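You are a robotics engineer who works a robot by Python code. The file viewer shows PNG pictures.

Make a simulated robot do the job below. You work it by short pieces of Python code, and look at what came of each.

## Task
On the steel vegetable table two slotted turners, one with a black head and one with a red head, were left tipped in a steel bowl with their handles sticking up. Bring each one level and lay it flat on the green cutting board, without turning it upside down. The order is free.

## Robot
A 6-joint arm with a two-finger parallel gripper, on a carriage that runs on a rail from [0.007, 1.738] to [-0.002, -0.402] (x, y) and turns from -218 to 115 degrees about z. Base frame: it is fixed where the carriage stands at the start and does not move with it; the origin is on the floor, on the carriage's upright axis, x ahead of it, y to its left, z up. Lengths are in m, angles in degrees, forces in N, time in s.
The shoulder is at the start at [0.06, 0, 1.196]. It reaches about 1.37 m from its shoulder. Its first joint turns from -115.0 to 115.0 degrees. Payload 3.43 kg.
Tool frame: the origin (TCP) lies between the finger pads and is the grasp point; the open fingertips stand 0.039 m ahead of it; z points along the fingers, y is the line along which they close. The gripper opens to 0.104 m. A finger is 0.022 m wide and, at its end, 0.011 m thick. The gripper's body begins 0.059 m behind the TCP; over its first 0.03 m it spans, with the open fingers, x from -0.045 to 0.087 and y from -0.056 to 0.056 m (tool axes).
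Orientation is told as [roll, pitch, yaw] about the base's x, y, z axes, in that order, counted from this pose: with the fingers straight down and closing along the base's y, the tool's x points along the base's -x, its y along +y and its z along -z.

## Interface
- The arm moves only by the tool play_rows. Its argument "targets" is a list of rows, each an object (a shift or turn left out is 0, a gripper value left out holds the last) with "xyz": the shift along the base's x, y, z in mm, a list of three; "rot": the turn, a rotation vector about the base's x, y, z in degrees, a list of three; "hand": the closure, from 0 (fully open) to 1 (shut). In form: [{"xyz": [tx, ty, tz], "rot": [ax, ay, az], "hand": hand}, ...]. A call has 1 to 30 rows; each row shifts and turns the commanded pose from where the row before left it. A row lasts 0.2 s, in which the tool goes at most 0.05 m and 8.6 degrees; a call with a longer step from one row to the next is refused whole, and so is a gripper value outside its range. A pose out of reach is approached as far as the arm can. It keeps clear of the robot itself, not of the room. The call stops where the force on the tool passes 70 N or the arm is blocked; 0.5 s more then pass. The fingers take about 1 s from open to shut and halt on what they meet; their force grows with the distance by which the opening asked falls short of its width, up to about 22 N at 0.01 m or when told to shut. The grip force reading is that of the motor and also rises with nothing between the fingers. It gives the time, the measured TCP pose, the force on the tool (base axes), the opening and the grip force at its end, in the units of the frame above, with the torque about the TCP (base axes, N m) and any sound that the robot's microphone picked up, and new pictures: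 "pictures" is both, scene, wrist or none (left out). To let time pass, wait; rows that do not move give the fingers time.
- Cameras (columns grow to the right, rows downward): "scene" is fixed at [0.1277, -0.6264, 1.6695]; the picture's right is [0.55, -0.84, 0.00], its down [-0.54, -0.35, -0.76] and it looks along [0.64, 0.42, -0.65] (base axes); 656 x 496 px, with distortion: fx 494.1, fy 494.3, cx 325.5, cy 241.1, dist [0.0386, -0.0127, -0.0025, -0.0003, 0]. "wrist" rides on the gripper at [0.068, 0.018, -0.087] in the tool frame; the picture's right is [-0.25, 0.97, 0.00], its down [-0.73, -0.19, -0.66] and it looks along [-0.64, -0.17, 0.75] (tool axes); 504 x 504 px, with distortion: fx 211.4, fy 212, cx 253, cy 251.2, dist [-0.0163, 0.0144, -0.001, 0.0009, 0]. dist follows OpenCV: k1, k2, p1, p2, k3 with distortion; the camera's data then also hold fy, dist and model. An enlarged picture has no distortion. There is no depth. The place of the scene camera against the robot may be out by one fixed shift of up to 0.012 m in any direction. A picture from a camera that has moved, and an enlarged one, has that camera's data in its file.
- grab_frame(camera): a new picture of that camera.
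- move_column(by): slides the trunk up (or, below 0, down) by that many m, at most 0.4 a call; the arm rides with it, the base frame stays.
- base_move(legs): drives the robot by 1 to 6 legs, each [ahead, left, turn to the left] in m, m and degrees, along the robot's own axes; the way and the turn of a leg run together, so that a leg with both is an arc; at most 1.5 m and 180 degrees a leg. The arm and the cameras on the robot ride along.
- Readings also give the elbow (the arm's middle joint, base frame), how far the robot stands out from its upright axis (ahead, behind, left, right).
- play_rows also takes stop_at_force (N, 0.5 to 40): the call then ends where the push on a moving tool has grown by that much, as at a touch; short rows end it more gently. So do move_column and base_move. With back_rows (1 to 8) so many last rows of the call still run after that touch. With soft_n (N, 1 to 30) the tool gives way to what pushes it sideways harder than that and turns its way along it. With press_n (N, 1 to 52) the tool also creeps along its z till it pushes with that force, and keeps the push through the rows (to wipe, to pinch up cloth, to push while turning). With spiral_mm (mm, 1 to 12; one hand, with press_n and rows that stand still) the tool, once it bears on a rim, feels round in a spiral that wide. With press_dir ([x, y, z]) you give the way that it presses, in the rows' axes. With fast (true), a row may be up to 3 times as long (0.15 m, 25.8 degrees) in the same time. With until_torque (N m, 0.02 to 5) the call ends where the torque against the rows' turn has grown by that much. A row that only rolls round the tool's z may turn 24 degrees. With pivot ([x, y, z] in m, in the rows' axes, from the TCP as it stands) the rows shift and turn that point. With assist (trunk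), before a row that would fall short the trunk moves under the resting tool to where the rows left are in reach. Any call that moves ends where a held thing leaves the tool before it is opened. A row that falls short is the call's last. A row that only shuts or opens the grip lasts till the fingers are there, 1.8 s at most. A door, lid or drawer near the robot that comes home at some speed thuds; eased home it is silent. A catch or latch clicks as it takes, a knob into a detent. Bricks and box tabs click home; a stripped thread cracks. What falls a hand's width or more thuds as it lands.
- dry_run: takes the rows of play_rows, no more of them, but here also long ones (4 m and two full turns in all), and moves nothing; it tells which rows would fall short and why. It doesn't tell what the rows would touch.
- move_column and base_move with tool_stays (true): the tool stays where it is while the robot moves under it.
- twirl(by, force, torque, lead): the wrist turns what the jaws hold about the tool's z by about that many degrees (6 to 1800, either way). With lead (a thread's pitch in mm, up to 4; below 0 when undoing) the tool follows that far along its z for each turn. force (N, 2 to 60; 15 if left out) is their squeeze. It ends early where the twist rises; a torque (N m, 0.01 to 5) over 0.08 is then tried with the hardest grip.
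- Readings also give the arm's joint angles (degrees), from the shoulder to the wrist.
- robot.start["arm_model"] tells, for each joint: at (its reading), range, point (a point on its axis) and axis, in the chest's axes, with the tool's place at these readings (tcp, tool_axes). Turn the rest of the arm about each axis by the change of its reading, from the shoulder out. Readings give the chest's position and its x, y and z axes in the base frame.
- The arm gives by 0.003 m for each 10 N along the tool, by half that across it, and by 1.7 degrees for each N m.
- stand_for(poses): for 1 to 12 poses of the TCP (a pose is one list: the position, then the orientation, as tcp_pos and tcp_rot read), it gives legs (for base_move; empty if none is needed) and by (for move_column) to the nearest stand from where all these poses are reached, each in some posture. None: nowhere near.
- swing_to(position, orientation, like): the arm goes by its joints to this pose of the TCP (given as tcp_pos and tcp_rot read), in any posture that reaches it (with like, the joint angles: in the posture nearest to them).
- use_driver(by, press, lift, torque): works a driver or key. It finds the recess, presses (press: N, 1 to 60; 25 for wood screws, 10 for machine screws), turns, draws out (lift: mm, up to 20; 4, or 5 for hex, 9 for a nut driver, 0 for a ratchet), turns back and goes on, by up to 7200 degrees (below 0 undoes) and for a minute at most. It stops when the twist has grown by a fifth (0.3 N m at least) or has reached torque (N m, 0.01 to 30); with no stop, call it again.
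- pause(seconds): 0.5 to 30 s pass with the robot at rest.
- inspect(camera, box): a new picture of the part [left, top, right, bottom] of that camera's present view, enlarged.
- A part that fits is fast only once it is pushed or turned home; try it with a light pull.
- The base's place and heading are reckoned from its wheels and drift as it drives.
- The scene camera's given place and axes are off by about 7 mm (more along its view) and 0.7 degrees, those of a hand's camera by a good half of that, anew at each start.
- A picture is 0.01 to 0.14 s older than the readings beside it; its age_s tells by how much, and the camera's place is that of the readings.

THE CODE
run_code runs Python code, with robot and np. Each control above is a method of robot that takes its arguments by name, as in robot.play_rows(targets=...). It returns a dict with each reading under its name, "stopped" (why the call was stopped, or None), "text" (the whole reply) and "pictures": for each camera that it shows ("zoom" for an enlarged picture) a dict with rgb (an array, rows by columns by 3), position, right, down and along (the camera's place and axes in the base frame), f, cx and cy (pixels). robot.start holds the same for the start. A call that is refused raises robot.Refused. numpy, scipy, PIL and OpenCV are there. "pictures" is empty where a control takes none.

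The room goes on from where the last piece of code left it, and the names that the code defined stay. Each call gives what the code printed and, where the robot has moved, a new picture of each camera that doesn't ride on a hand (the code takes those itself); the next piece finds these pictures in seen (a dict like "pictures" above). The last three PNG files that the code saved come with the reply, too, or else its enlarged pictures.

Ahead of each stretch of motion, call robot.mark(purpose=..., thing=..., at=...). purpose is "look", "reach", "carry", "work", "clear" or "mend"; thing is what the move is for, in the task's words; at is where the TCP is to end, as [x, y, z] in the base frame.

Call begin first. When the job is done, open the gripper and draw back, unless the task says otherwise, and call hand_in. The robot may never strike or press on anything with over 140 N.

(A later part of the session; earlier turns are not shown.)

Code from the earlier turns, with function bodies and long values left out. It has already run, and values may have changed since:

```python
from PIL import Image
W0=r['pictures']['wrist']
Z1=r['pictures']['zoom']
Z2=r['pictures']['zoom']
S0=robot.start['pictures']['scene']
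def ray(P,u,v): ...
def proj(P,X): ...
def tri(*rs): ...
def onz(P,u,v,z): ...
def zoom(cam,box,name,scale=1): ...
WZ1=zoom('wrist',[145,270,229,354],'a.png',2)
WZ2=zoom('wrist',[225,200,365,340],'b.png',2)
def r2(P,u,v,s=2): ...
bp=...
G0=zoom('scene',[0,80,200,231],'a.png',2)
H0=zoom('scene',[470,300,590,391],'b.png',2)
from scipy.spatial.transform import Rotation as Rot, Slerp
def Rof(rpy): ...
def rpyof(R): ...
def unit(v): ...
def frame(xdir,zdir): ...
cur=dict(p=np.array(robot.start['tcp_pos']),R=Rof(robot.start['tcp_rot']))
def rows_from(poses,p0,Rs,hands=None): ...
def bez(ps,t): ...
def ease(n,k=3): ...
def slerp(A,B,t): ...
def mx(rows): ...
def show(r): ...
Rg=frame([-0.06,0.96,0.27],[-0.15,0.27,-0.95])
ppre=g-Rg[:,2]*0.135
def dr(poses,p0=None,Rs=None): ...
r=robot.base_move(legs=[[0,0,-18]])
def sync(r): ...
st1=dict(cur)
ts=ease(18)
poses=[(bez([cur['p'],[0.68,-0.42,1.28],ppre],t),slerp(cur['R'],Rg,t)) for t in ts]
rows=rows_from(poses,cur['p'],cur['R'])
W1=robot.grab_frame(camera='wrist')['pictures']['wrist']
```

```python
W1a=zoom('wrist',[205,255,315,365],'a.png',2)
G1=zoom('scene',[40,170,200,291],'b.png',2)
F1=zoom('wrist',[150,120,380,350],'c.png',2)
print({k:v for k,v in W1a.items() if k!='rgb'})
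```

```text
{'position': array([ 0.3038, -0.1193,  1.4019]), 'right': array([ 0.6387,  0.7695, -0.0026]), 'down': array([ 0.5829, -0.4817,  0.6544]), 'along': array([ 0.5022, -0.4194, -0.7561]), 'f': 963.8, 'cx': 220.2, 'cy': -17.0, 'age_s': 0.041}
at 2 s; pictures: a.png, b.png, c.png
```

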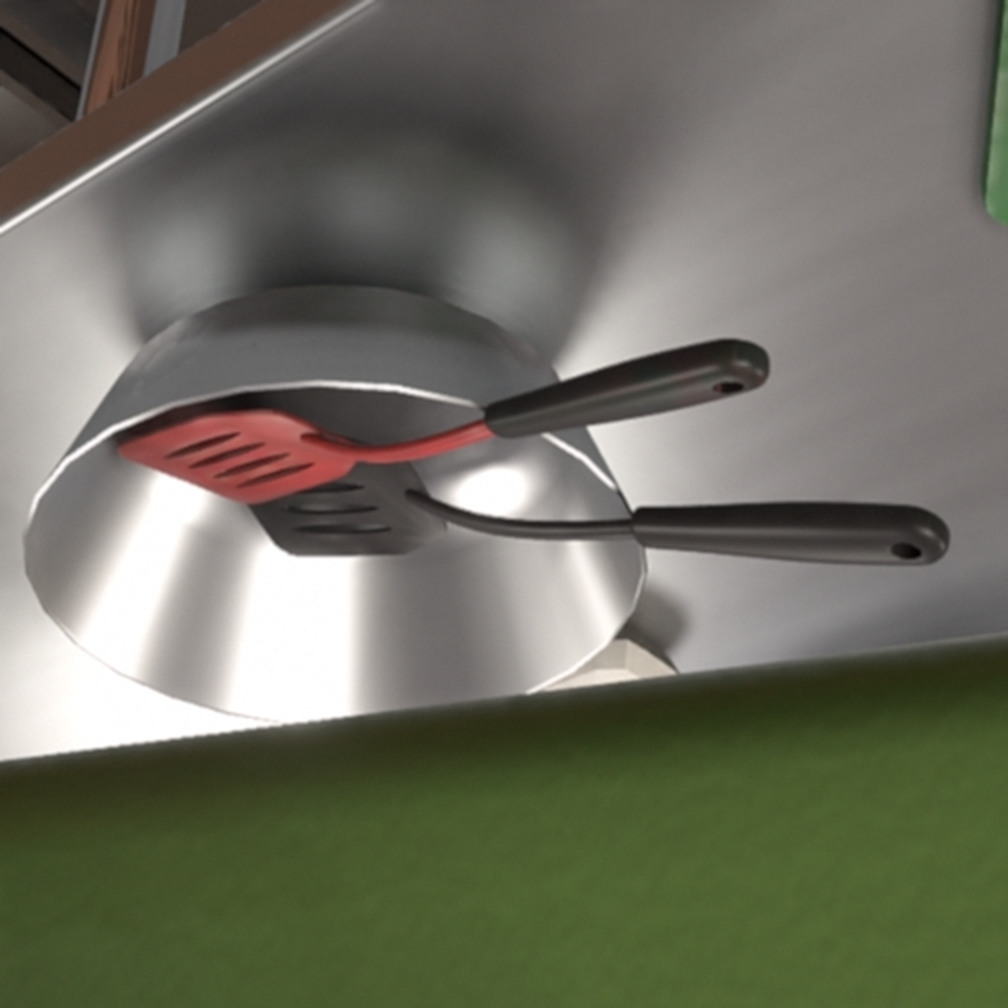

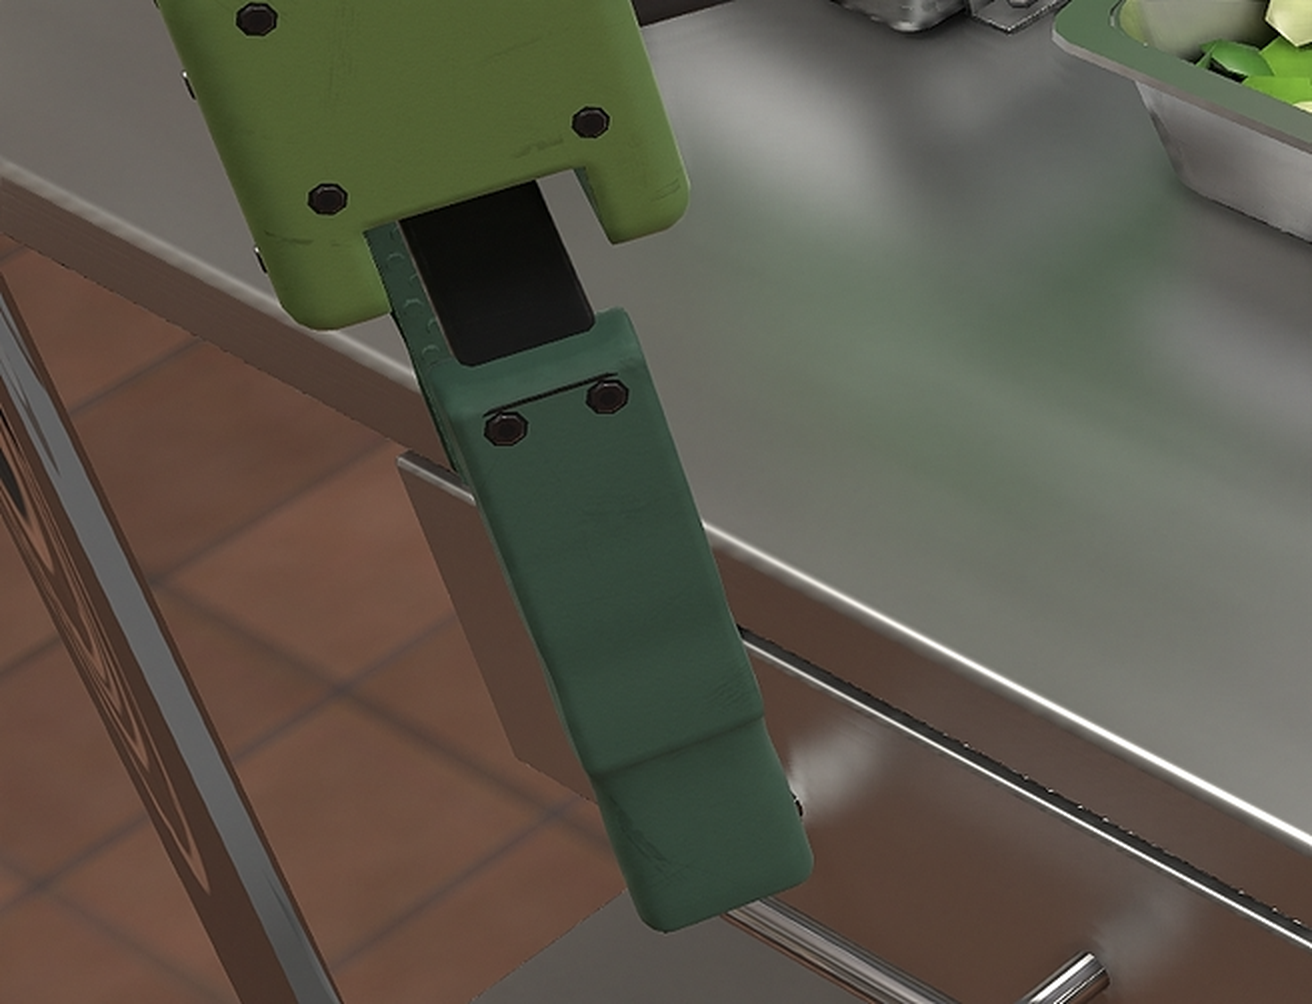

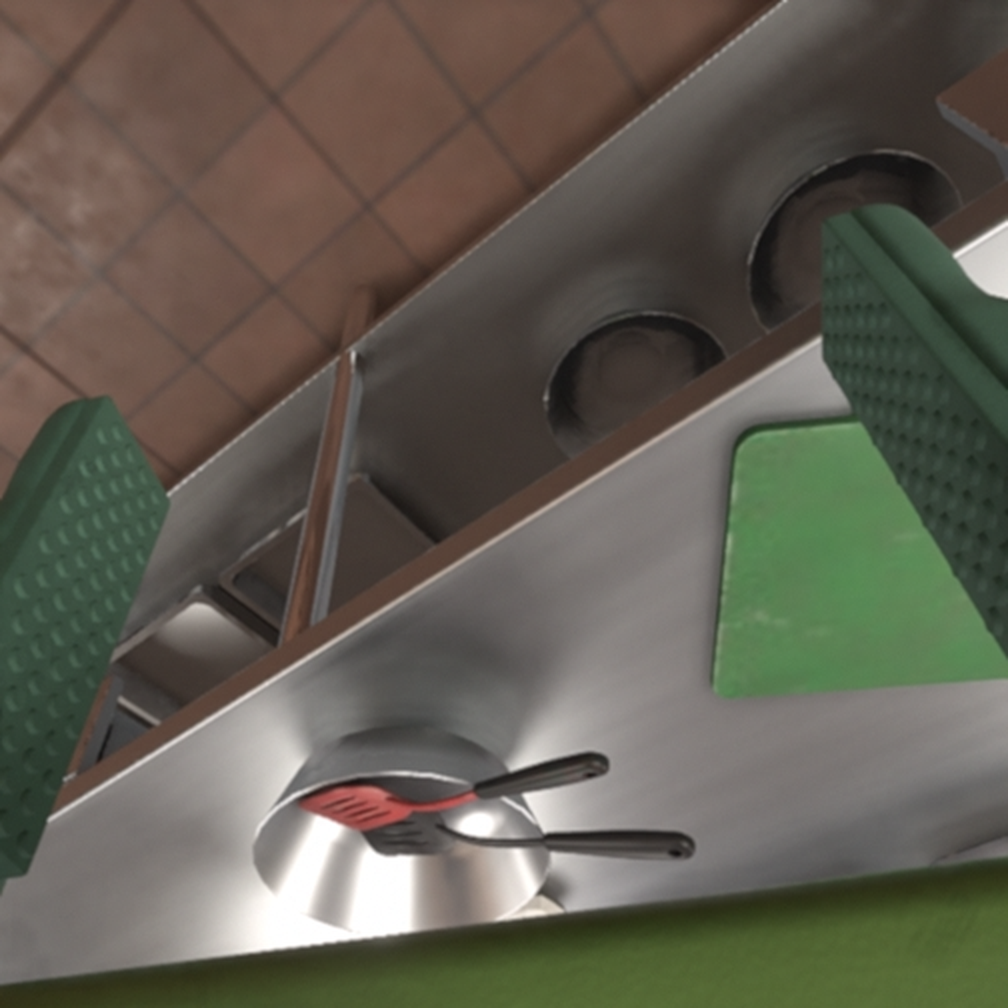

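```python
sl={'rn1':((528,641),(241,433)),'rn2':((540,587),(265,443)),'rn3':((551,533),(288,453)),'rn4':((563,481),(310,464)),
'rt1':((850,816),(168,457)),'rt2':((860,759),(191,468)),'rt3':((868,702),(216,477)),'rt4':((874,646),(240,487)),
'bn1':((601,370),(364,488)),'bn2':((646,319),(376,508)),'bn3':((688,269),(389,527)),'bt2':((907,544),(284,509)),'bt3':((950,493),(295,529))}
X={}
for k,(a,b) in sl.items():
    X[k],e=tri(r2(H0,*a),r2(W1a,*b));print(k,X[k],e)
def plane(P):
    P=np.array(P);c=P.mean(0);n=np.linalg.svd(P-c)[2][2];n*=np.sign(n[2]);return c,n,(P-c)@n
print(plane([X[k] for k in X if k[0]=='r']));print(plane([X[k] for k in X if k[0]=='b']))
for k,a,b in [('rh',(157,316),(728,387)),('rc',(430,489),(487,421)),('bh',(293,135),(906,550)),('bc',(519,343),(635,527))]:
    print(k,*tri(r2(Z1,*a),r2(W1a,*b)))
```

```text
rn1 [ 0.7752 -0.6184  0.9204] [0.0046, 0.0046]
rn2 [ 0.7882 -0.6168  0.9191] [0.0047, 0.0047]
rn3 [ 0.8007 -0.615   0.9183] [0.0049, 0.0049]
rn4 [ 0.813  -0.6135  0.918 ] [0.0049, 0.0049]
rt1 [ 0.7838 -0.6726  0.9038] [0.0047, 0.0047]
rt2 [ 0.7966 -0.6712  0.9033] [0.0047, 0.0047]
rt3 [ 0.8105 -0.6695  0.9014] [0.0047, 0.0047]
rt4 [ 0.8237 -0.6674  0.9005] [0.0045, 0.0045]
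bn1 [ 0.8458 -0.6119  0.9131] [0.0044, 0.0044]
bn2 [ 0.8583 -0.6153  0.9159] [0.0048, 0.0048]
bn3 [ 0.871  -0.6184  0.9183] [0.0051, 0.0051]
bt2 [ 0.8518 -0.6669  0.8975] [0.0042, 0.0042]
bt3 [ 0.8634 -0.6702  0.9011] [0.0044, 0.0044]
(array([ 0.799 , -0.6431,  0.9106]), array([ 0.11  , -0.2753,  0.955 ]), array([-0.    , -0.0003, -0.0001,  0.0005,  0.    ,  0.0005, -0.0002,
       -0.0003]))
(array([ 0.8581, -0.6365,  0.9092]), array([-0.2789, -0.2799,  0.9186]), array([ 0.0001,  0.0002, -0.0003, -0.0005,  0.0005]))
rh [ 0.772  -0.3824  1.0097] [0.0034, 0.0034]
rc [ 0.7791 -0.4891  0.9727] [0.0056, 0.0056]
bh [ 0.8869 -0.3837  1.0143] [0.003, 0.003]
bc [ 0.8713 -0.4887  0.9703] [0.004, 0.004]
at 2 s; pictures: none, as the robot has not moved
```

```python
g=np.array([0.774,-0.46,0.982])
Rg=frame([-0.09,0.955,0.28],[-0.11,0.275,-0.955])
ppre=g-Rg[:,2]*0.125
ts=ease(19)
poses=[(bez([cur['p'],[0.68,-0.42,1.28],ppre],t),slerp(cur['R'],Rg,t)) for t in ts]
def go(poses,hands=None,**kw):
    rows=rows_from(poses,cur['p'],cur['R'],hands)
    t=robot.dry_run(targets=rows)['text']
    print(mx(rows),t)
    assert t.startswith('every row')
    r=robot.play_rows(targets=rows,**kw)
    if r['stopped']: sync(r)
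    else: cur['p'],cur['R']=poses[-1]
    show(r); print('aim',poses[-1][0],rpyof(poses[-1][1]))
    return r
robot.mark(purpose='reach',thing='slotted turner with the red head',at=[0.777,-0.467,1.01])
r=go(poses,pictures='wrist'); rd2=r
W2=r['pictures']['wrist']
Image.fromarray(W2['rgb']).resize((1008,1008),Image.LANCZOS).save('a.png')
```

```text
(np.float64(47.56855349335038), np.float64(3.811885837446432)) every row is in reach
{'stopped': None, 'clock': 5.8, 'tcp_pos': [0.7901, -0.4929, 1.1022], 'tcp_rot': [-5.0, 16.2, -84.6], 'wrist_force': [-0.4, -0.1, 0.8], 'ft_torque': [-0.01, 0.01, -0.03], 'width': 0.1042, 'finger_force': 0.0, 'joint angles': [17.1, 50.8, 0.0, 83.5, 10.4, 60.7, 42.4]}
aim [ 0.7877 -0.4938  1.1016] [ -4.8027  16.2725 -84.6163]
at 6 s; pictures: scene, a.png
```

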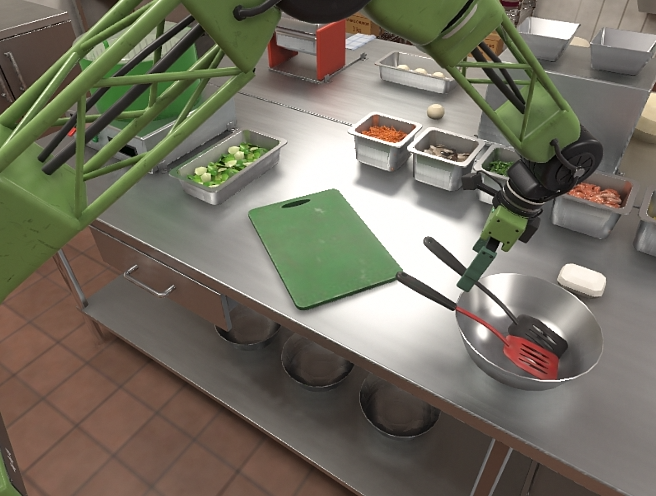

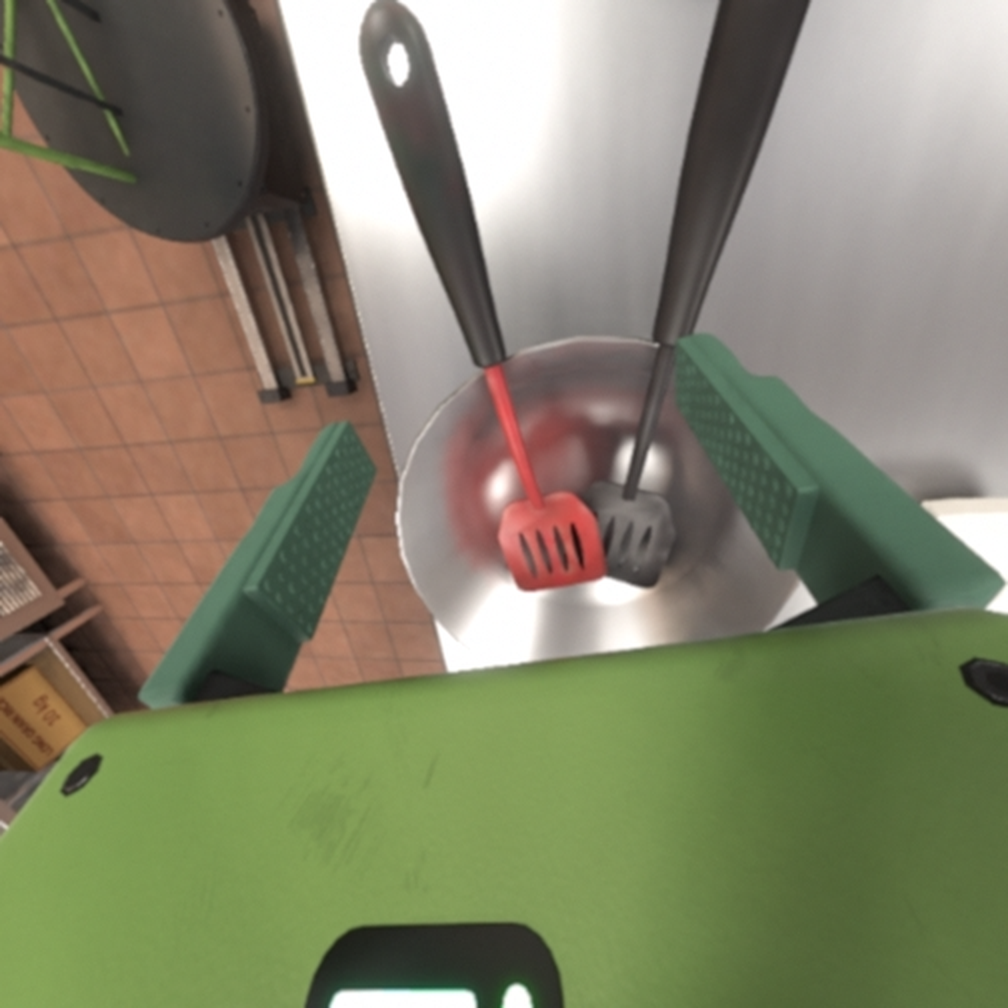

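```python
W2a=zoom('wrist',[240,215,344,319],'a.png',2)
W2b=zoom('wrist',[160,0,370,210],'b.png',2)
G2=zoom('scene',[425,185,575,298],'c.png',2)
print({k:v for k,v in W2.items() if k!='rgb'});print({k:v for k,v in W2a.items() if k!='rgb'})
print(rd2['text'])
```

```text
{'position': array([ 0.8095, -0.4521,  1.2047]), 'right': array([ 0.9805, -0.1282, -0.1491]), 'down': array([-0.0507, -0.8974,  0.4385]), 'along': array([-0.19  , -0.4224, -0.8863]), 'f': 211.4, 'cx': 253.0, 'cy': 251.2, 'fy': 212.0, 'dist': array([-0.0163,  0.0144, -0.001 ,  0.0009,  0.    ]), 'model': 'radial', 'age_s': 0.04}
{'position': array([ 0.8095, -0.4521,  1.2047]), 'right': array([ 0.9805, -0.1282, -0.1491]), 'down': array([-0.0507, -0.8974,  0.4385]), 'along': array([-0.19  , -0.4224, -0.8863]), 'f': 1021.4, 'cx': 62.8, 'cy': 175.1, 'age_s': 0.04}
clock: 5.8
tcp_pos: [0.7901, -0.4929, 1.1022]
tcp_rot: [-5.0, 16.2, -84.6]
wrist_force: [-0.4, -0.1, 0.8]
ft_torque: [-0.01, 0.01, -0.03]
width: 0.1042
finger_force: 0.0
joint angles: [17.1, 50.8, 0.0, 83.5, 10.4, 60.7, 42.4]
elbow: [0.5168, -0.3457, 1.5976]
joints allow a turn about the tool's z of: [130.0, -210.0]
trunk travel left (down, up): [-0.811, 0.179]
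robot x, y, heading: [-0.0032, -0.0012, -18.4]
stands out: [1.017, 0.731, 1.915, 0.643]
chest position: [-0.0003, -0.0003, 1.196]
chest axes: [[0.9507, -0.3101, 0.0001], [0.3101, 0.9507, 0.0], [-0.0001, 0.0, 1.0]]
at 6 s; pictures: a.png, b.png, c.png
```

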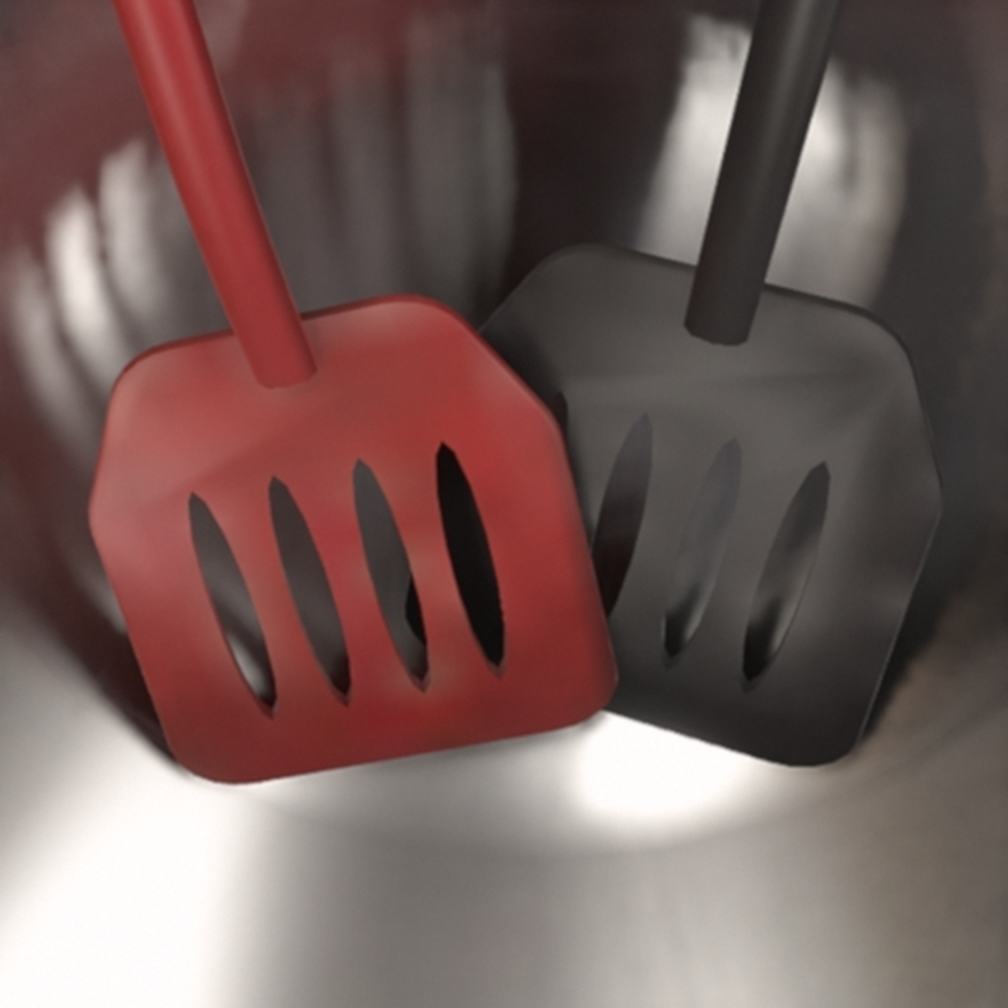

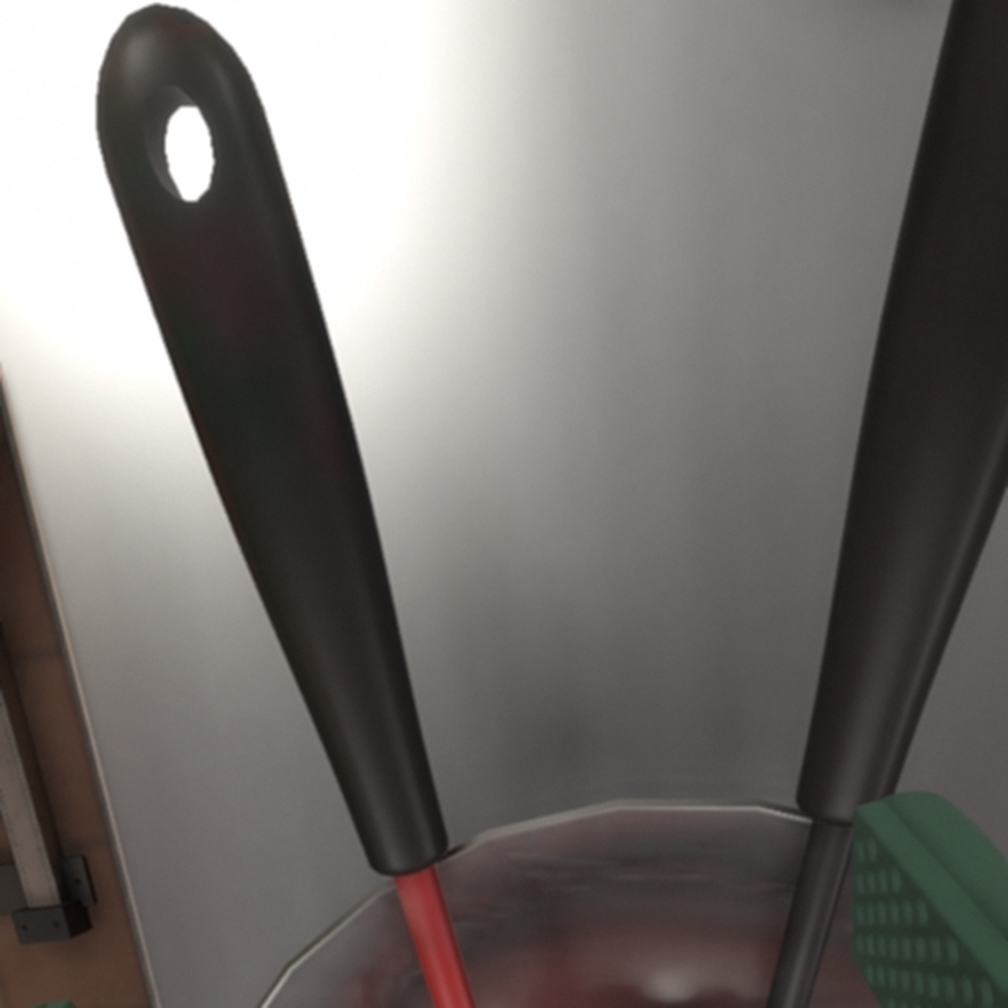

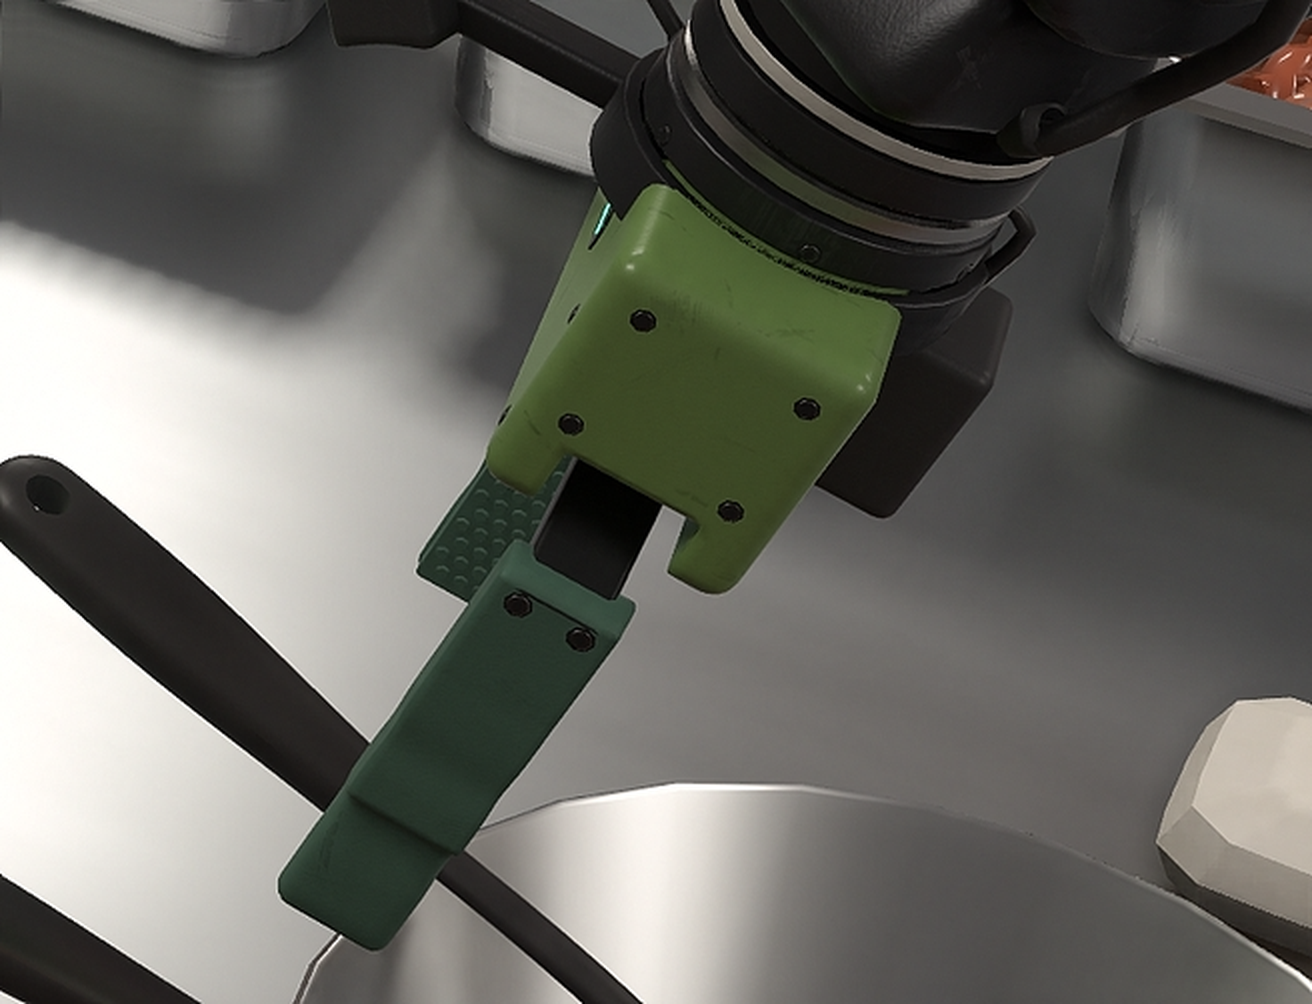

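```python
from scipy.optimize import least_squares
def tp(pos,rot): return (np.array(pos),Rof(rot))
TP={0:tp(robot.start['tcp_pos'],robot.start['tcp_rot']),1:(st1['p'],st1['R']),2:tp(rd2['tcp_pos'],rd2['tcp_rot'])}
def camR(P): return np.stack([P['right'],P['down'],P['along']],1)
for i,P in enumerate([W0,W1,W2]): print(TP[i][1].T@(P['position']-TP[i][0]),(TP[i][1].T@camR(P)).T.ravel())
OBS=[] # (name, cam 's'/'w', view idx, P, u,v, sigma px)
def ob(cam,vi,P,d,s=2.):
    for k,(u,v) in d.items(): OBS.append((k,cam,vi,P,(u+.5)/2-.5,(v+.5)/2-.5,s/2))
ob('s',0,H0,{k:v[0] for k,v in sl.items()}); ob('w',1,W1a,{k:v[1] for k,v in sl.items()})
ob('w',2,W2a,{'rn1':(193,492),'rn2':(274,476),'rn3':(358,459),'rn4':(443,441),'rt1':(272,719),'rt2':(347,706),'rt3':(424,693),'rt4':(500,679),'bn1':(646,413),'bn2':(736,437),'bn3':(826,461),'bt2':(669,668),'bt3':(747,691)})
ob('s',0,Z1,{'rh':(157,316),'bh':(293,135)});ob('w',0,WZ1,{'rh':(616,370),'bh':(821,608)});ob('w',1,W1a,{'rh':(728,387),'bh':(906,550)});ob('w',2,W2b,{'rh':(178,143)},4)
ob('s',0,Z1,{'rc':(428,489),'bc':(517,341)},3);ob('w',0,WZ1,{'rc':(333,354),'bc':(516,518)},4);ob('w',1,W1a,{'rc':(490,422),'bc':(638,527)},4);ob('w',2,W2b,{'rc':(411,858),'bc':(840,808)},6)
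ob('s',0,Z2,{'holeL':(351,263),'holeR':(534,218),'mark':(586,284),'mark2':(862,697),'mark3':(605,477)},4);ob('w',0,WZ2,{k:v[1] for k,v in bp.items()},4)
ob('s',0,G0,{'gA':(308,280),'gB':(480,217),'gC':(361,413),'gD':(526,348),'gE':(502,570),'gF':(566,542),'gP1':(329,749),'gP2':(424,706)})
ob('s',1,G1,{'gA':(257,19),'gC':(328,198),'gD':(591,122),'gE':(506,429),'gF':(607,397)})
ob('s',2,G2,{'gA':(643,320),'gB':(807,408),'gC':(571,423),'gD':(730,511),'gE':(517,604),'gF':(580,639),'gP1':(418,571)})
ob('w',1,F1,{'gP1':(823,222),'gP2':(824,357),'gP3':(108,397),'gP4':(169,497)},3)
cp=np.mean([TP[i][1].T@(P['position']-TP[i][0]) for i,P in enumerate([W0,W1,W2])],0)
cR=Rot.from_matrix([TP[i][1].T@camR(P) for i,P in enumerate([W0,W1,W2])]).mean().as_matrix()
cp=np.array([0.068,0.018,-0.087])
def tool_from_cam(P):
    R=Rot.from_matrix(camR(P)@cR.T).as_matrix();return (P['position']-R@cp,R)
for i,P in enumerate([W0,W1,W2]):
    TP[i]=tool_from_cam(P);print(TP[i][0],rpyof(TP[i][1]))
rv=lambda v:Rot.from_rotvec(v).as_matrix()
PT={}
def BA(extra=None):
    global CAL
    names=sorted({o[0] for o in OBS});views=sorted(TP)
    x0=np.zeros(12+6*len(views)+3*len(names));o3=12+6*len(views)
    for j,n in enumerate(names):
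        if n in PT: x0[o3+3*j:o3+3*j+3]=PT[n]
        elif n[0]!='g': x0[o3+3*j:o3+3*j+3]=tri(*[ray(o[3],o[4],o[5]) for o in OBS if o[0]==n])[0]
    def unpack(x):
        C=dict(s=(S0['position']+x[:3],rv(x[3:6])@camR(S0)),w=(cp+x[6:9],rv(x[9:12])@cR))
        C['T']={v:(TP[v][0]+x[12+6*i:15+6*i],rv(x[15+6*i:18+6*i])@TP[v][1]) for i,v in enumerate(views)}
        return C,{n:x[o3+3*j:o3+3*j+3] for j,n in enumerate(names)}
    def res(x):
        C,Q=unpack(x);e=[]
        for n,cam,vi,P,u,v,s in OBS:
            p,R=C['T'][vi];Xw=p+R@Q[n] if n[0]=='g' else Q[n]
            o,M=C['s'] if cam=='s' else (p+R@C['w'][0],R@C['w'][1])
            c=M.T@(Xw-o);e+=[(c[0]/c[2]*P['f']+P['cx']-u)/s,(c[1]/c[2]*P['f']+P['cy']-v)/s]
        e+=list(x[:3]/.008)+list(x[3:6]/np.radians(.6))+list(x[6:9]/.003)+list(x[9:12]/np.radians(.35))
        for i,v in enumerate(views): e+=list(x[12+6*i:15+6*i]/(.002 if v==0 else .0008))+list(x[15+6*i:18+6*i]/np.radians(.2 if v==0 else .1))
        for n,sy in(('gP1',1),('gP2',1),('gP3',-1),('gP4',-1)): e+=[(Q[n][1]-sy*.0521)/.0005,(Q[n][2]-.0388)/.0006]
        for a,b in(('gA','gB'),('gC','gD'),('gE','gF'),('gP1','gP2'),('gP3','gP4')): e+=list((Q[a]*[-1,1,1]-Q[b])/.0004)
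        e+=[(Q['gP1'][0]-Q['gP3'][0])/.0003]
        for n in('holeR','mark','mark2','mark3'): e+=[(Q[n][2]-Q['holeL'][2])/.0005]
        if extra: e+=extra(C,Q)
        return np.array(e)
    s=least_squares(res,x0,x_scale=0.005)
    CAL,Q=unpack(s.x);PT.update(Q)
    sd=np.sqrt(np.diag(np.linalg.inv(s.jac.T@s.jac)))
    print('chi2',2*s.cost,len(s.fun)-len(x0),'scene',s.x[:3],np.degrees(s.x[3:6]),'wrist',s.x[6:9],np.degrees(s.x[9:12]))
    for i,v in enumerate(views): print(v,s.x[12+6*i:15+6*i],np.degrees(s.x[15+6*i:18+6*i]))
    for i,o in enumerate(OBS):
        if np.abs(s.fun[2*i:2*i+2]).max()>2.2: print('big',o[:3],s.fun[2*i:2*i+2])
    return {n:(Q[n],sd[o3+3*j:o3+3*j+3]) for j,n in enumerate(names)}
for k,v in BA().items(): print(k,*v)
print(plane([PT[k] for k in sl if k[0]=='r']));print(plane([PT[k] for k in sl if k[0]=='b']))
```

```text
[ 0.0677  0.0175 -0.0861] [-0.2533  0.9674 -0.0006 -0.731  -0.1918 -0.655  -0.6336 -0.1655  0.7557]
[ 0.0672  0.0174 -0.0885] [-0.252   0.9678  0.0005 -0.731  -0.1901 -0.6553 -0.634  -0.1654  0.7553]
[ 0.0658  0.0154 -0.0893] [-0.2528  0.9675 -0.0025 -0.731  -0.1927 -0.6547 -0.6339 -0.1636  0.7559]
[ 0.3915 -0.045   1.3141] [-0.2168  0.2076 -7.0377]
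[ 0.3575 -0.1646  1.3148] [ -0.1802   0.094  -25.0577]
[ 0.7881 -0.4959  1.104 ] [ -4.9043  16.198  -84.6046]
chi2 63.94028128722925 108 scene [-0.0053  0.0003 -0.0034] [0.6104 0.3245 0.2237] wrist [-0.0022 -0.0011  0.0028] [ 0.3555 -0.0522  0.0787]
0 [-0.0013 -0.0001  0.    ] [-0.0467 -0.0731 -0.0044]
1 [ 0.0002 -0.     -0.0002] [ 0.0193  0.0214 -0.0468]
2 [0.0001 0.     0.0002] [0.     0.0174 0.0287]
bc [ 0.8481 -0.4796  0.9823] [0.0014 0.0011 0.0017]
bh [ 0.8622 -0.3785  1.0252] [0.0015 0.001  0.0014]
bn1 [ 0.8244 -0.6009  0.9247] [0.0011 0.001  0.0015]
bn2 [ 0.837  -0.6041  0.9273] [0.0011 0.001  0.0015]
bn3 [ 0.8493 -0.6071  0.93  ] [0.0012 0.001  0.0015]
bt2 [ 0.8278 -0.6547  0.9119] [0.0012 0.0011 0.0015]
bt3 [ 0.8399 -0.6579  0.9146] [0.0012 0.0011 0.0016]
gA [ 0.0149 -0.0582 -0.1043] [0.0002 0.0021 0.0013]
gB [-0.0149 -0.0583 -0.1043] [0.0003 0.0022 0.0013]
gC [ 0.0149 -0.0578 -0.0798] [0.0002 0.002  0.0013]
gD [-0.015  -0.0579 -0.0797] [0.0002 0.002  0.0013]
gE [ 0.0061 -0.0681 -0.0489] [0.0002 0.002  0.0013]
gF [-0.0059 -0.0681 -0.0489] [0.0002 0.002  0.0013]
gP1 [0.0102 0.0522 0.0387] [0.0002 0.0004 0.0004]
gP2 [-0.0104  0.0522  0.0388] [0.0003 0.0004 0.0004]
gP3 [ 0.0101 -0.0522  0.0387] [0.0003 0.0004 0.0004]
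gP4 [-0.01   -0.0522  0.0388] [0.0004 0.0004 0.0004]
holeL [0.9335 0.0598 0.8913] [0.0033 0.0022 0.0023]
holeR [1.0016 0.0134 0.8913] [0.0035 0.0022 0.0024]
mark [ 0.9752 -0.0309  0.8913] [0.0033 0.0021 0.0024]
mark2 [ 0.823  -0.2529  0.8914] [0.0025 0.0016 0.0024]
mark3 [ 0.8749 -0.1084  0.8914] [0.0028 0.0018 0.0024]
rc [ 0.7609 -0.4806  0.9828] [0.0012 0.0011 0.0015]
rh [ 0.7519 -0.3774  1.0203] [0.0009 0.0009 0.0011]
rn1 [ 0.756  -0.6077  0.9317] [0.001  0.001  0.0014]
rn2 [ 0.7686 -0.606   0.9305] [0.001  0.001  0.0014]
rn3 [ 0.7815 -0.6043  0.9293] [0.0011 0.001  0.0014]
rn4 [ 0.7943 -0.6026  0.928 ] [0.0011 0.001  0.0014]
rt1 [ 0.762  -0.6604  0.9178] [0.0011 0.0011 0.0015]
rt2 [ 0.7748 -0.6589  0.9167] [0.0011 0.0011 0.0015]
rt3 [ 0.7878 -0.6571  0.9155] [0.0011 0.0011 0.0015]
rt4 [ 0.8005 -0.6551  0.9146] [0.0012 0.0011 0.0015]
(array([ 0.7782, -0.6315,  0.923 ]), array([ 0.1185, -0.2371,  0.9642]), array([ 0.0001,  0.0001,  0.    , -0.0001, -0.0001, -0.    , -0.    ,
        0.0001]))
(array([ 0.8357, -0.6249,  0.9217]), array([-0.2576, -0.2373,  0.9367]), array([ 0.    , -0.    , -0.    , -0.0001,  0.0001]))
at 6 s; pictures: none, as the robot has not moved
```

```python
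def cal(P,cam,vi=None):
    Q=dict(P)
    if cam=='s': o,M=CAL['s']
    else:
        p,R=CAL['T'][vi] if vi is not None else tool_from_cam(P)
        o,M=p+R@CAL['w'][0],R@CAL['w'][1]
    Q.update(position=o,right=M[:,0],down=M[:,1],along=M[:,2]);return Q
def tframe(c):
    ks=[k for k in sl if k[0]==c];_,n,_=plane([PT[k] for k in ks])
    o=np.mean([PT[k] for k in ks],0) if c=='r' else (PT['bn2']+PT['bt2'])/2
    a=PT[c+'h']-o;a=unit(a-n*(a@n));return o,np.stack([a,np.cross(n,a),n],1)
FR={c:tframe(c) for c in 'rb'}
for c in 'rb':
    o,F=FR[c];print(c,o,F.T)
    for k in PT:
        if k[0]==c: print(k,F.T@(PT[k]-o))
from scipy.ndimage import map_coordinates
def samp(P,Xs):
    uv=proj(P,Xs.reshape(-1,3));return np.stack([map_coordinates(P['rgb'][...,i].astype(float),[uv[:,1],uv[:,0]],order=1,cval=0) for i in range(3)],-1).reshape(Xs.shape)
views=[cal(Z1,'s'),cal(WZ1,'w',0),cal(W1a,'w',1),cal(W2b,'w',2)]
out=[]
for c in 'rb':
    o,F=FR[c];row=[]
    for a in(0.175,0.19,0.21,0.235,0.255):
        yy,zz=np.meshgrid(np.linspace(-.025,.025,201),np.linspace(.045,-.005,201))
        Xs=o+a*F[:,0]+yy[...,None]*F[:,1]+zz[...,None]*F[:,2]
        ims=[samp(P,Xs).mean(-1) for P in views]
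        im=np.stack([ims[0],ims[2],ims[3]],-1);im[::40,:]=128;im[:,20::40]=128
        row.append(im)
    out.append(np.hstack(row))
Image.fromarray(np.vstack(out).astype('uint8')).resize((1507,603)).save('a.png')
out=[]
for c in 'rb':
    o,F=FR[c]
    aa,zz=np.meshgrid(np.linspace(-.07,.31,1521),np.linspace(.05,-.02,281))
    for P in (views[0],views[2]):
        im=samp(P,o+aa[...,None]*F[:,0]+zz[...,None]*F[:,2]);im[::40,::4]=[0,255,0];im[::4,80::200]=[0,255,0];out.append(im)
Image.fromarray(np.vstack(out).astype('uint8')).save('b.png')
out=[]
for c in 'rb':
    o,F=FR[c]
    aa,yy=np.meshgrid(np.linspace(-.08,.08,641),np.linspace(.06,-.06,481))
    im=samp(cal(W2a,'w',2),o+aa[...,None]*F[:,0]+yy[...,None]*F[:,1]);im[::40,::4]=[0,255,0];im[::4,::40]=[0,255,0];out.append(im)
Image.fromarray(np.hstack(out).astype('uint8')).save('c.png')
```

```text
r [ 0.7782 -0.6315  0.923 ] [[-0.1103  0.9619  0.2501]
 [-0.9868 -0.136   0.0878]
 [ 0.1185 -0.2371  0.9642]]
rc [0.162  0.0018 0.0198]
rh [ 0.2716 -0.      0.0305]
rn1 [0.0275 0.0194 0.0001]
rn2 [0.0274 0.0066 0.0001]
rn3 [ 0.0274 -0.0064  0.    ]
rn4 [ 0.0272 -0.0194 -0.0001]
rt1 [-0.0273  0.0194 -0.0001]
rt2 [-0.0275  0.0065 -0.    ]
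rt3 [-0.0276 -0.0067 -0.    ]
rt4 [-0.0272 -0.0195  0.0001]
b [ 0.8324 -0.6294  0.9196] [[ 0.1397  0.95    0.2791]
 [-0.9561  0.2028 -0.2116]
 [-0.2576 -0.2373  0.9367]]
bc [0.162  0.0021 0.0192]
bh [0.272  0.     0.0317]
bn1 [0.0274 0.0124 0.0001]
bn2 [ 0.0268 -0.0009  0.    ]
bn3 [ 0.0264 -0.0139  0.    ]
bt2 [-0.0268  0.0009 -0.    ]
bt3 [-0.0274 -0.0119  0.0001]
at 6 s; pictures: a.png, b.png, c.png
```

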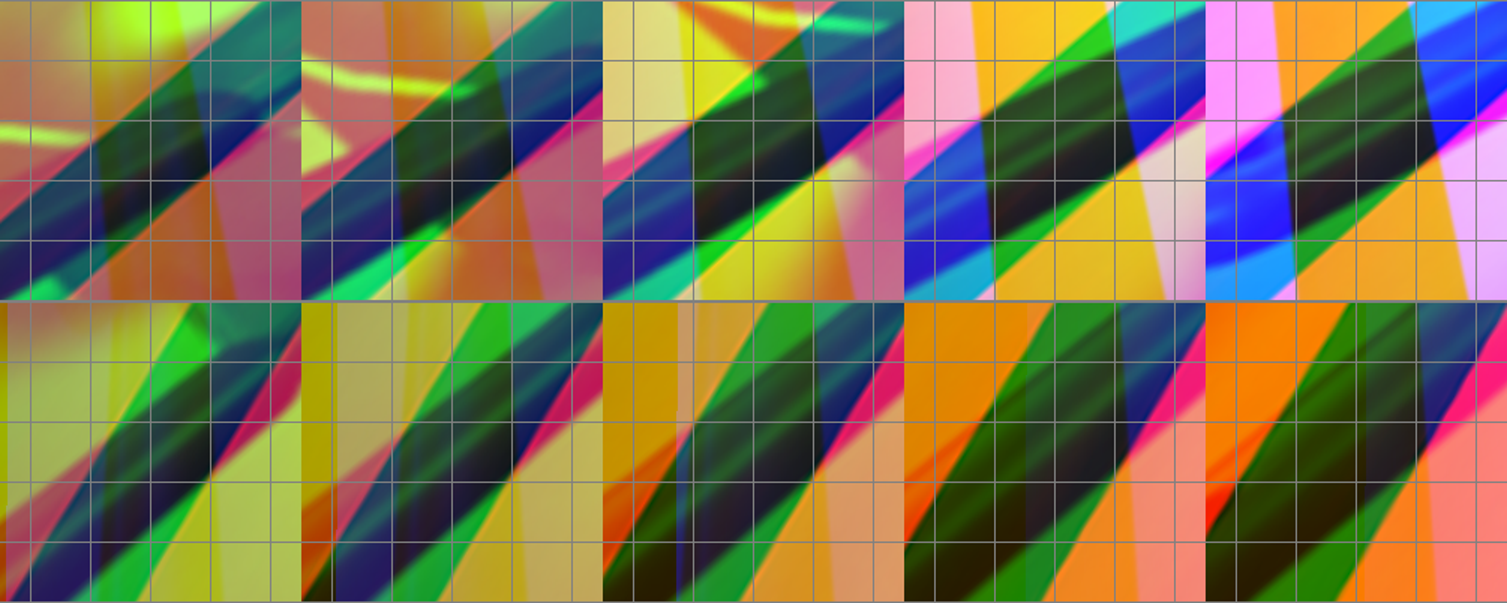

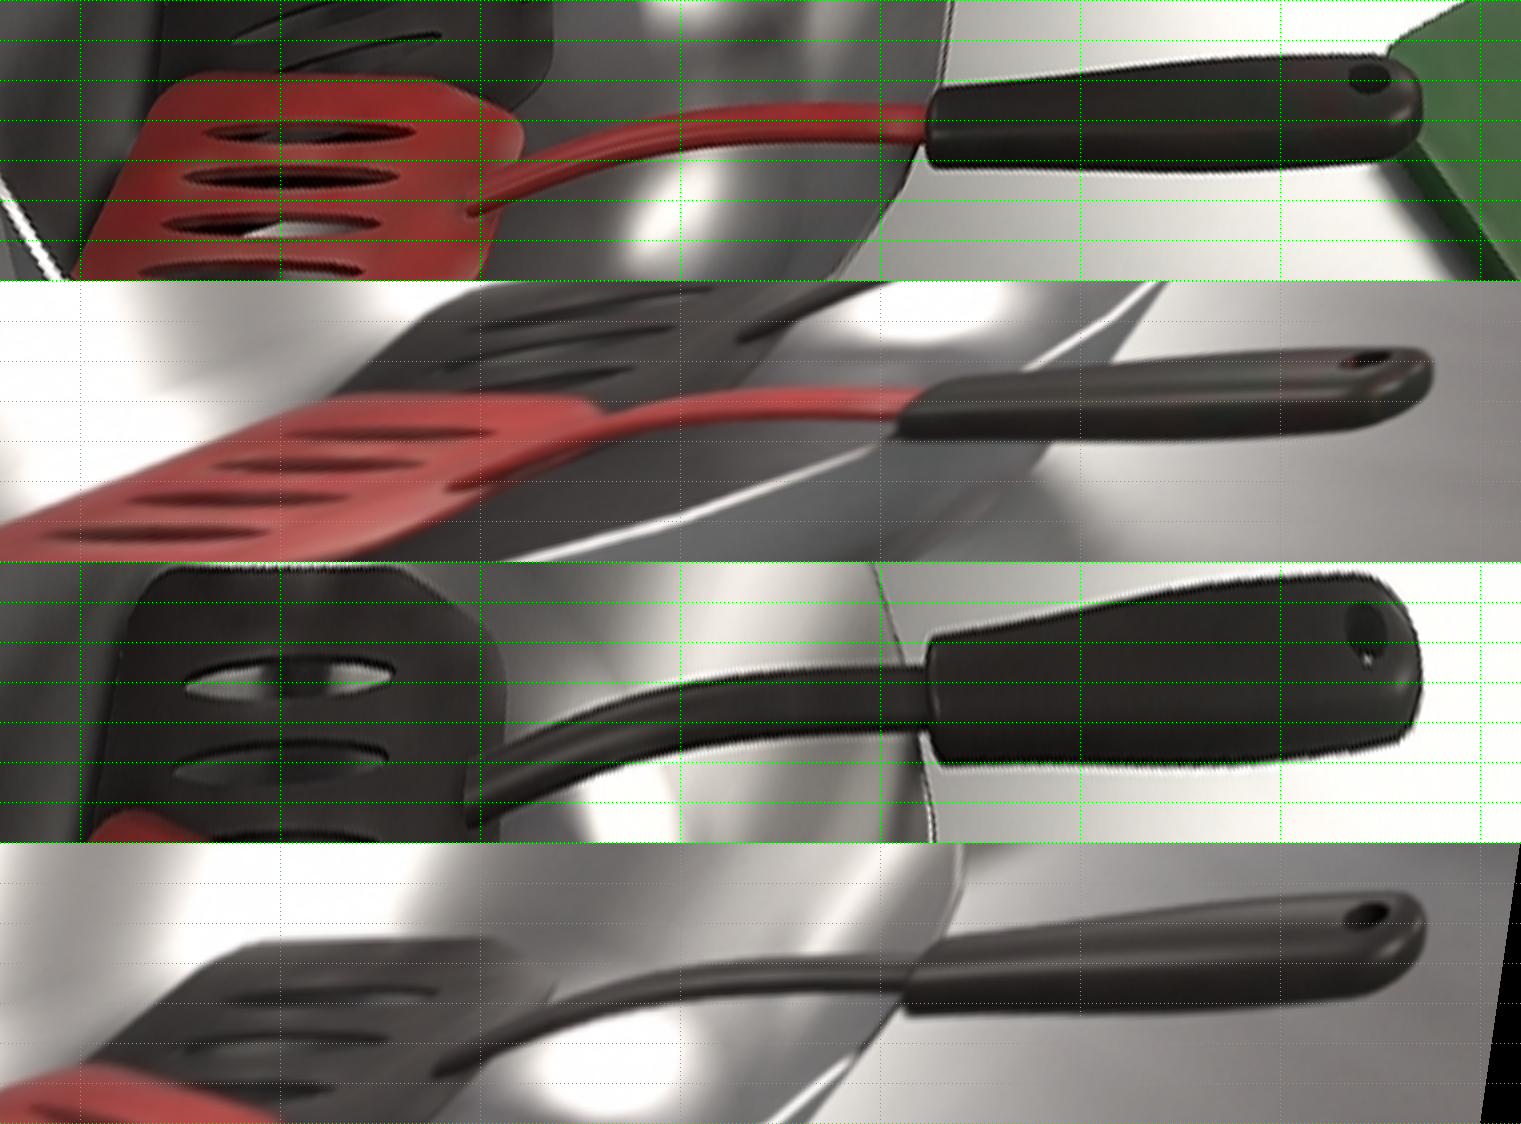

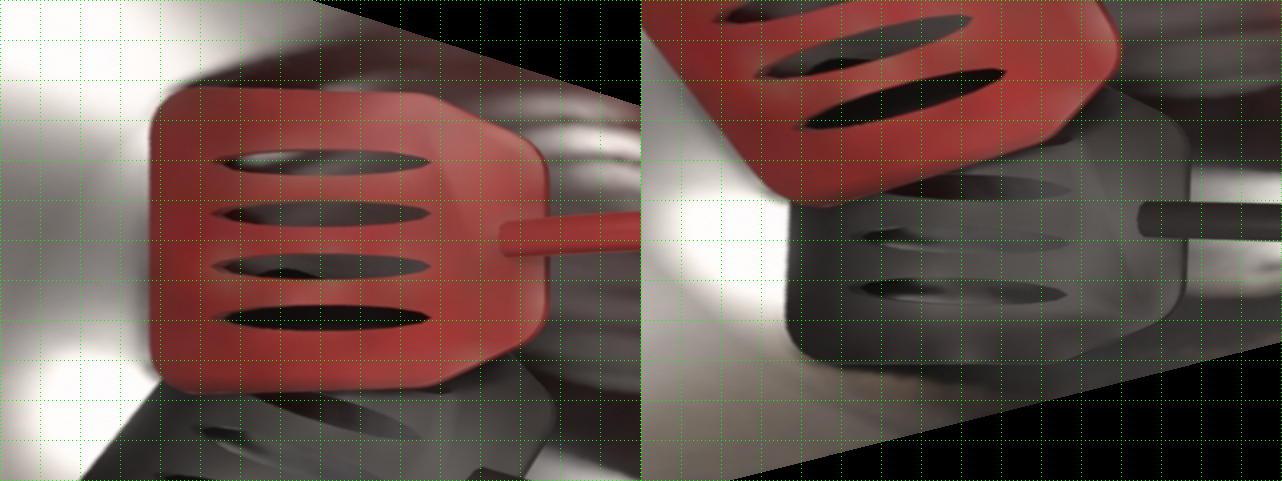

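```python
AL=np.radians(4.8); AG=0.191
def grasp_pose(o,F,depth=0.0092):
    Rg=frame(F@[np.cos(AL),0,np.sin(AL)],F@[np.sin(AL),0,-np.cos(AL)])
    g=o+F@[AG,0.0003,0.0197]
    return g-Rg[:,2]*(0.039-depth),Rg
pg,Rg=grasp_pose(*FR['r']); print(pg,rpyof(Rg))
cur['p'],cur['R']=CAL['T'][2]
ts=ease(7,2)
poses=[(bez([cur['p'],pg-Rg[:,2]*0.055,pg-Rg[:,2]*0.03,pg],t),slerp(cur['R'],Rg,min(1,t*1.4))) for t in ts]
robot.mark(purpose='reach',thing='slotted turner with the red head',at=[float(x) for x in pg])
r=go(poses,hands=[.2,.4,.55,.55,.55,.55,.55],pictures='wrist'); rd3=r
W3=r['pictures']['wrist'];print(tool_from_cam(W3)[0],rpyof(tool_from_cam(W3)[1]))
Image.fromarray(W3['rgb']).resize((1008,1008),Image.LANCZOS).save('a.png')
G3=zoom('scene',[385,235,515,333],'b.png',2)
```

```text
[ 0.763  -0.4619  1.0178] [ -5.338   19.2632 -83.9211]
(np.float64(20.184470693955166), np.float64(0.8925087320356357)) every row is in reach
{'stopped': None, 'clock': 7.5, 'tcp_pos': [0.7643, -0.4606, 1.0172], 'tcp_rot': [-5.4, 19.7, -84.2], 'wrist_force': [0.8, -0.2, 0.4], 'ft_torque': [-0.01, -0.02, 0.02], 'width': 0.0465, 'finger_force': 0.0, 'joint angles': [16.8, 54.1, 0.0, 89.9, 13.9, 53.9, 38.4]}
aim [ 0.763  -0.4619  1.0178] [ -5.338   19.2632 -83.9211]
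[ 0.7621 -0.4603  1.0167] [ -5.4097  19.5805 -84.1138]
at 8 s; pictures: scene, a.png, b.png
```

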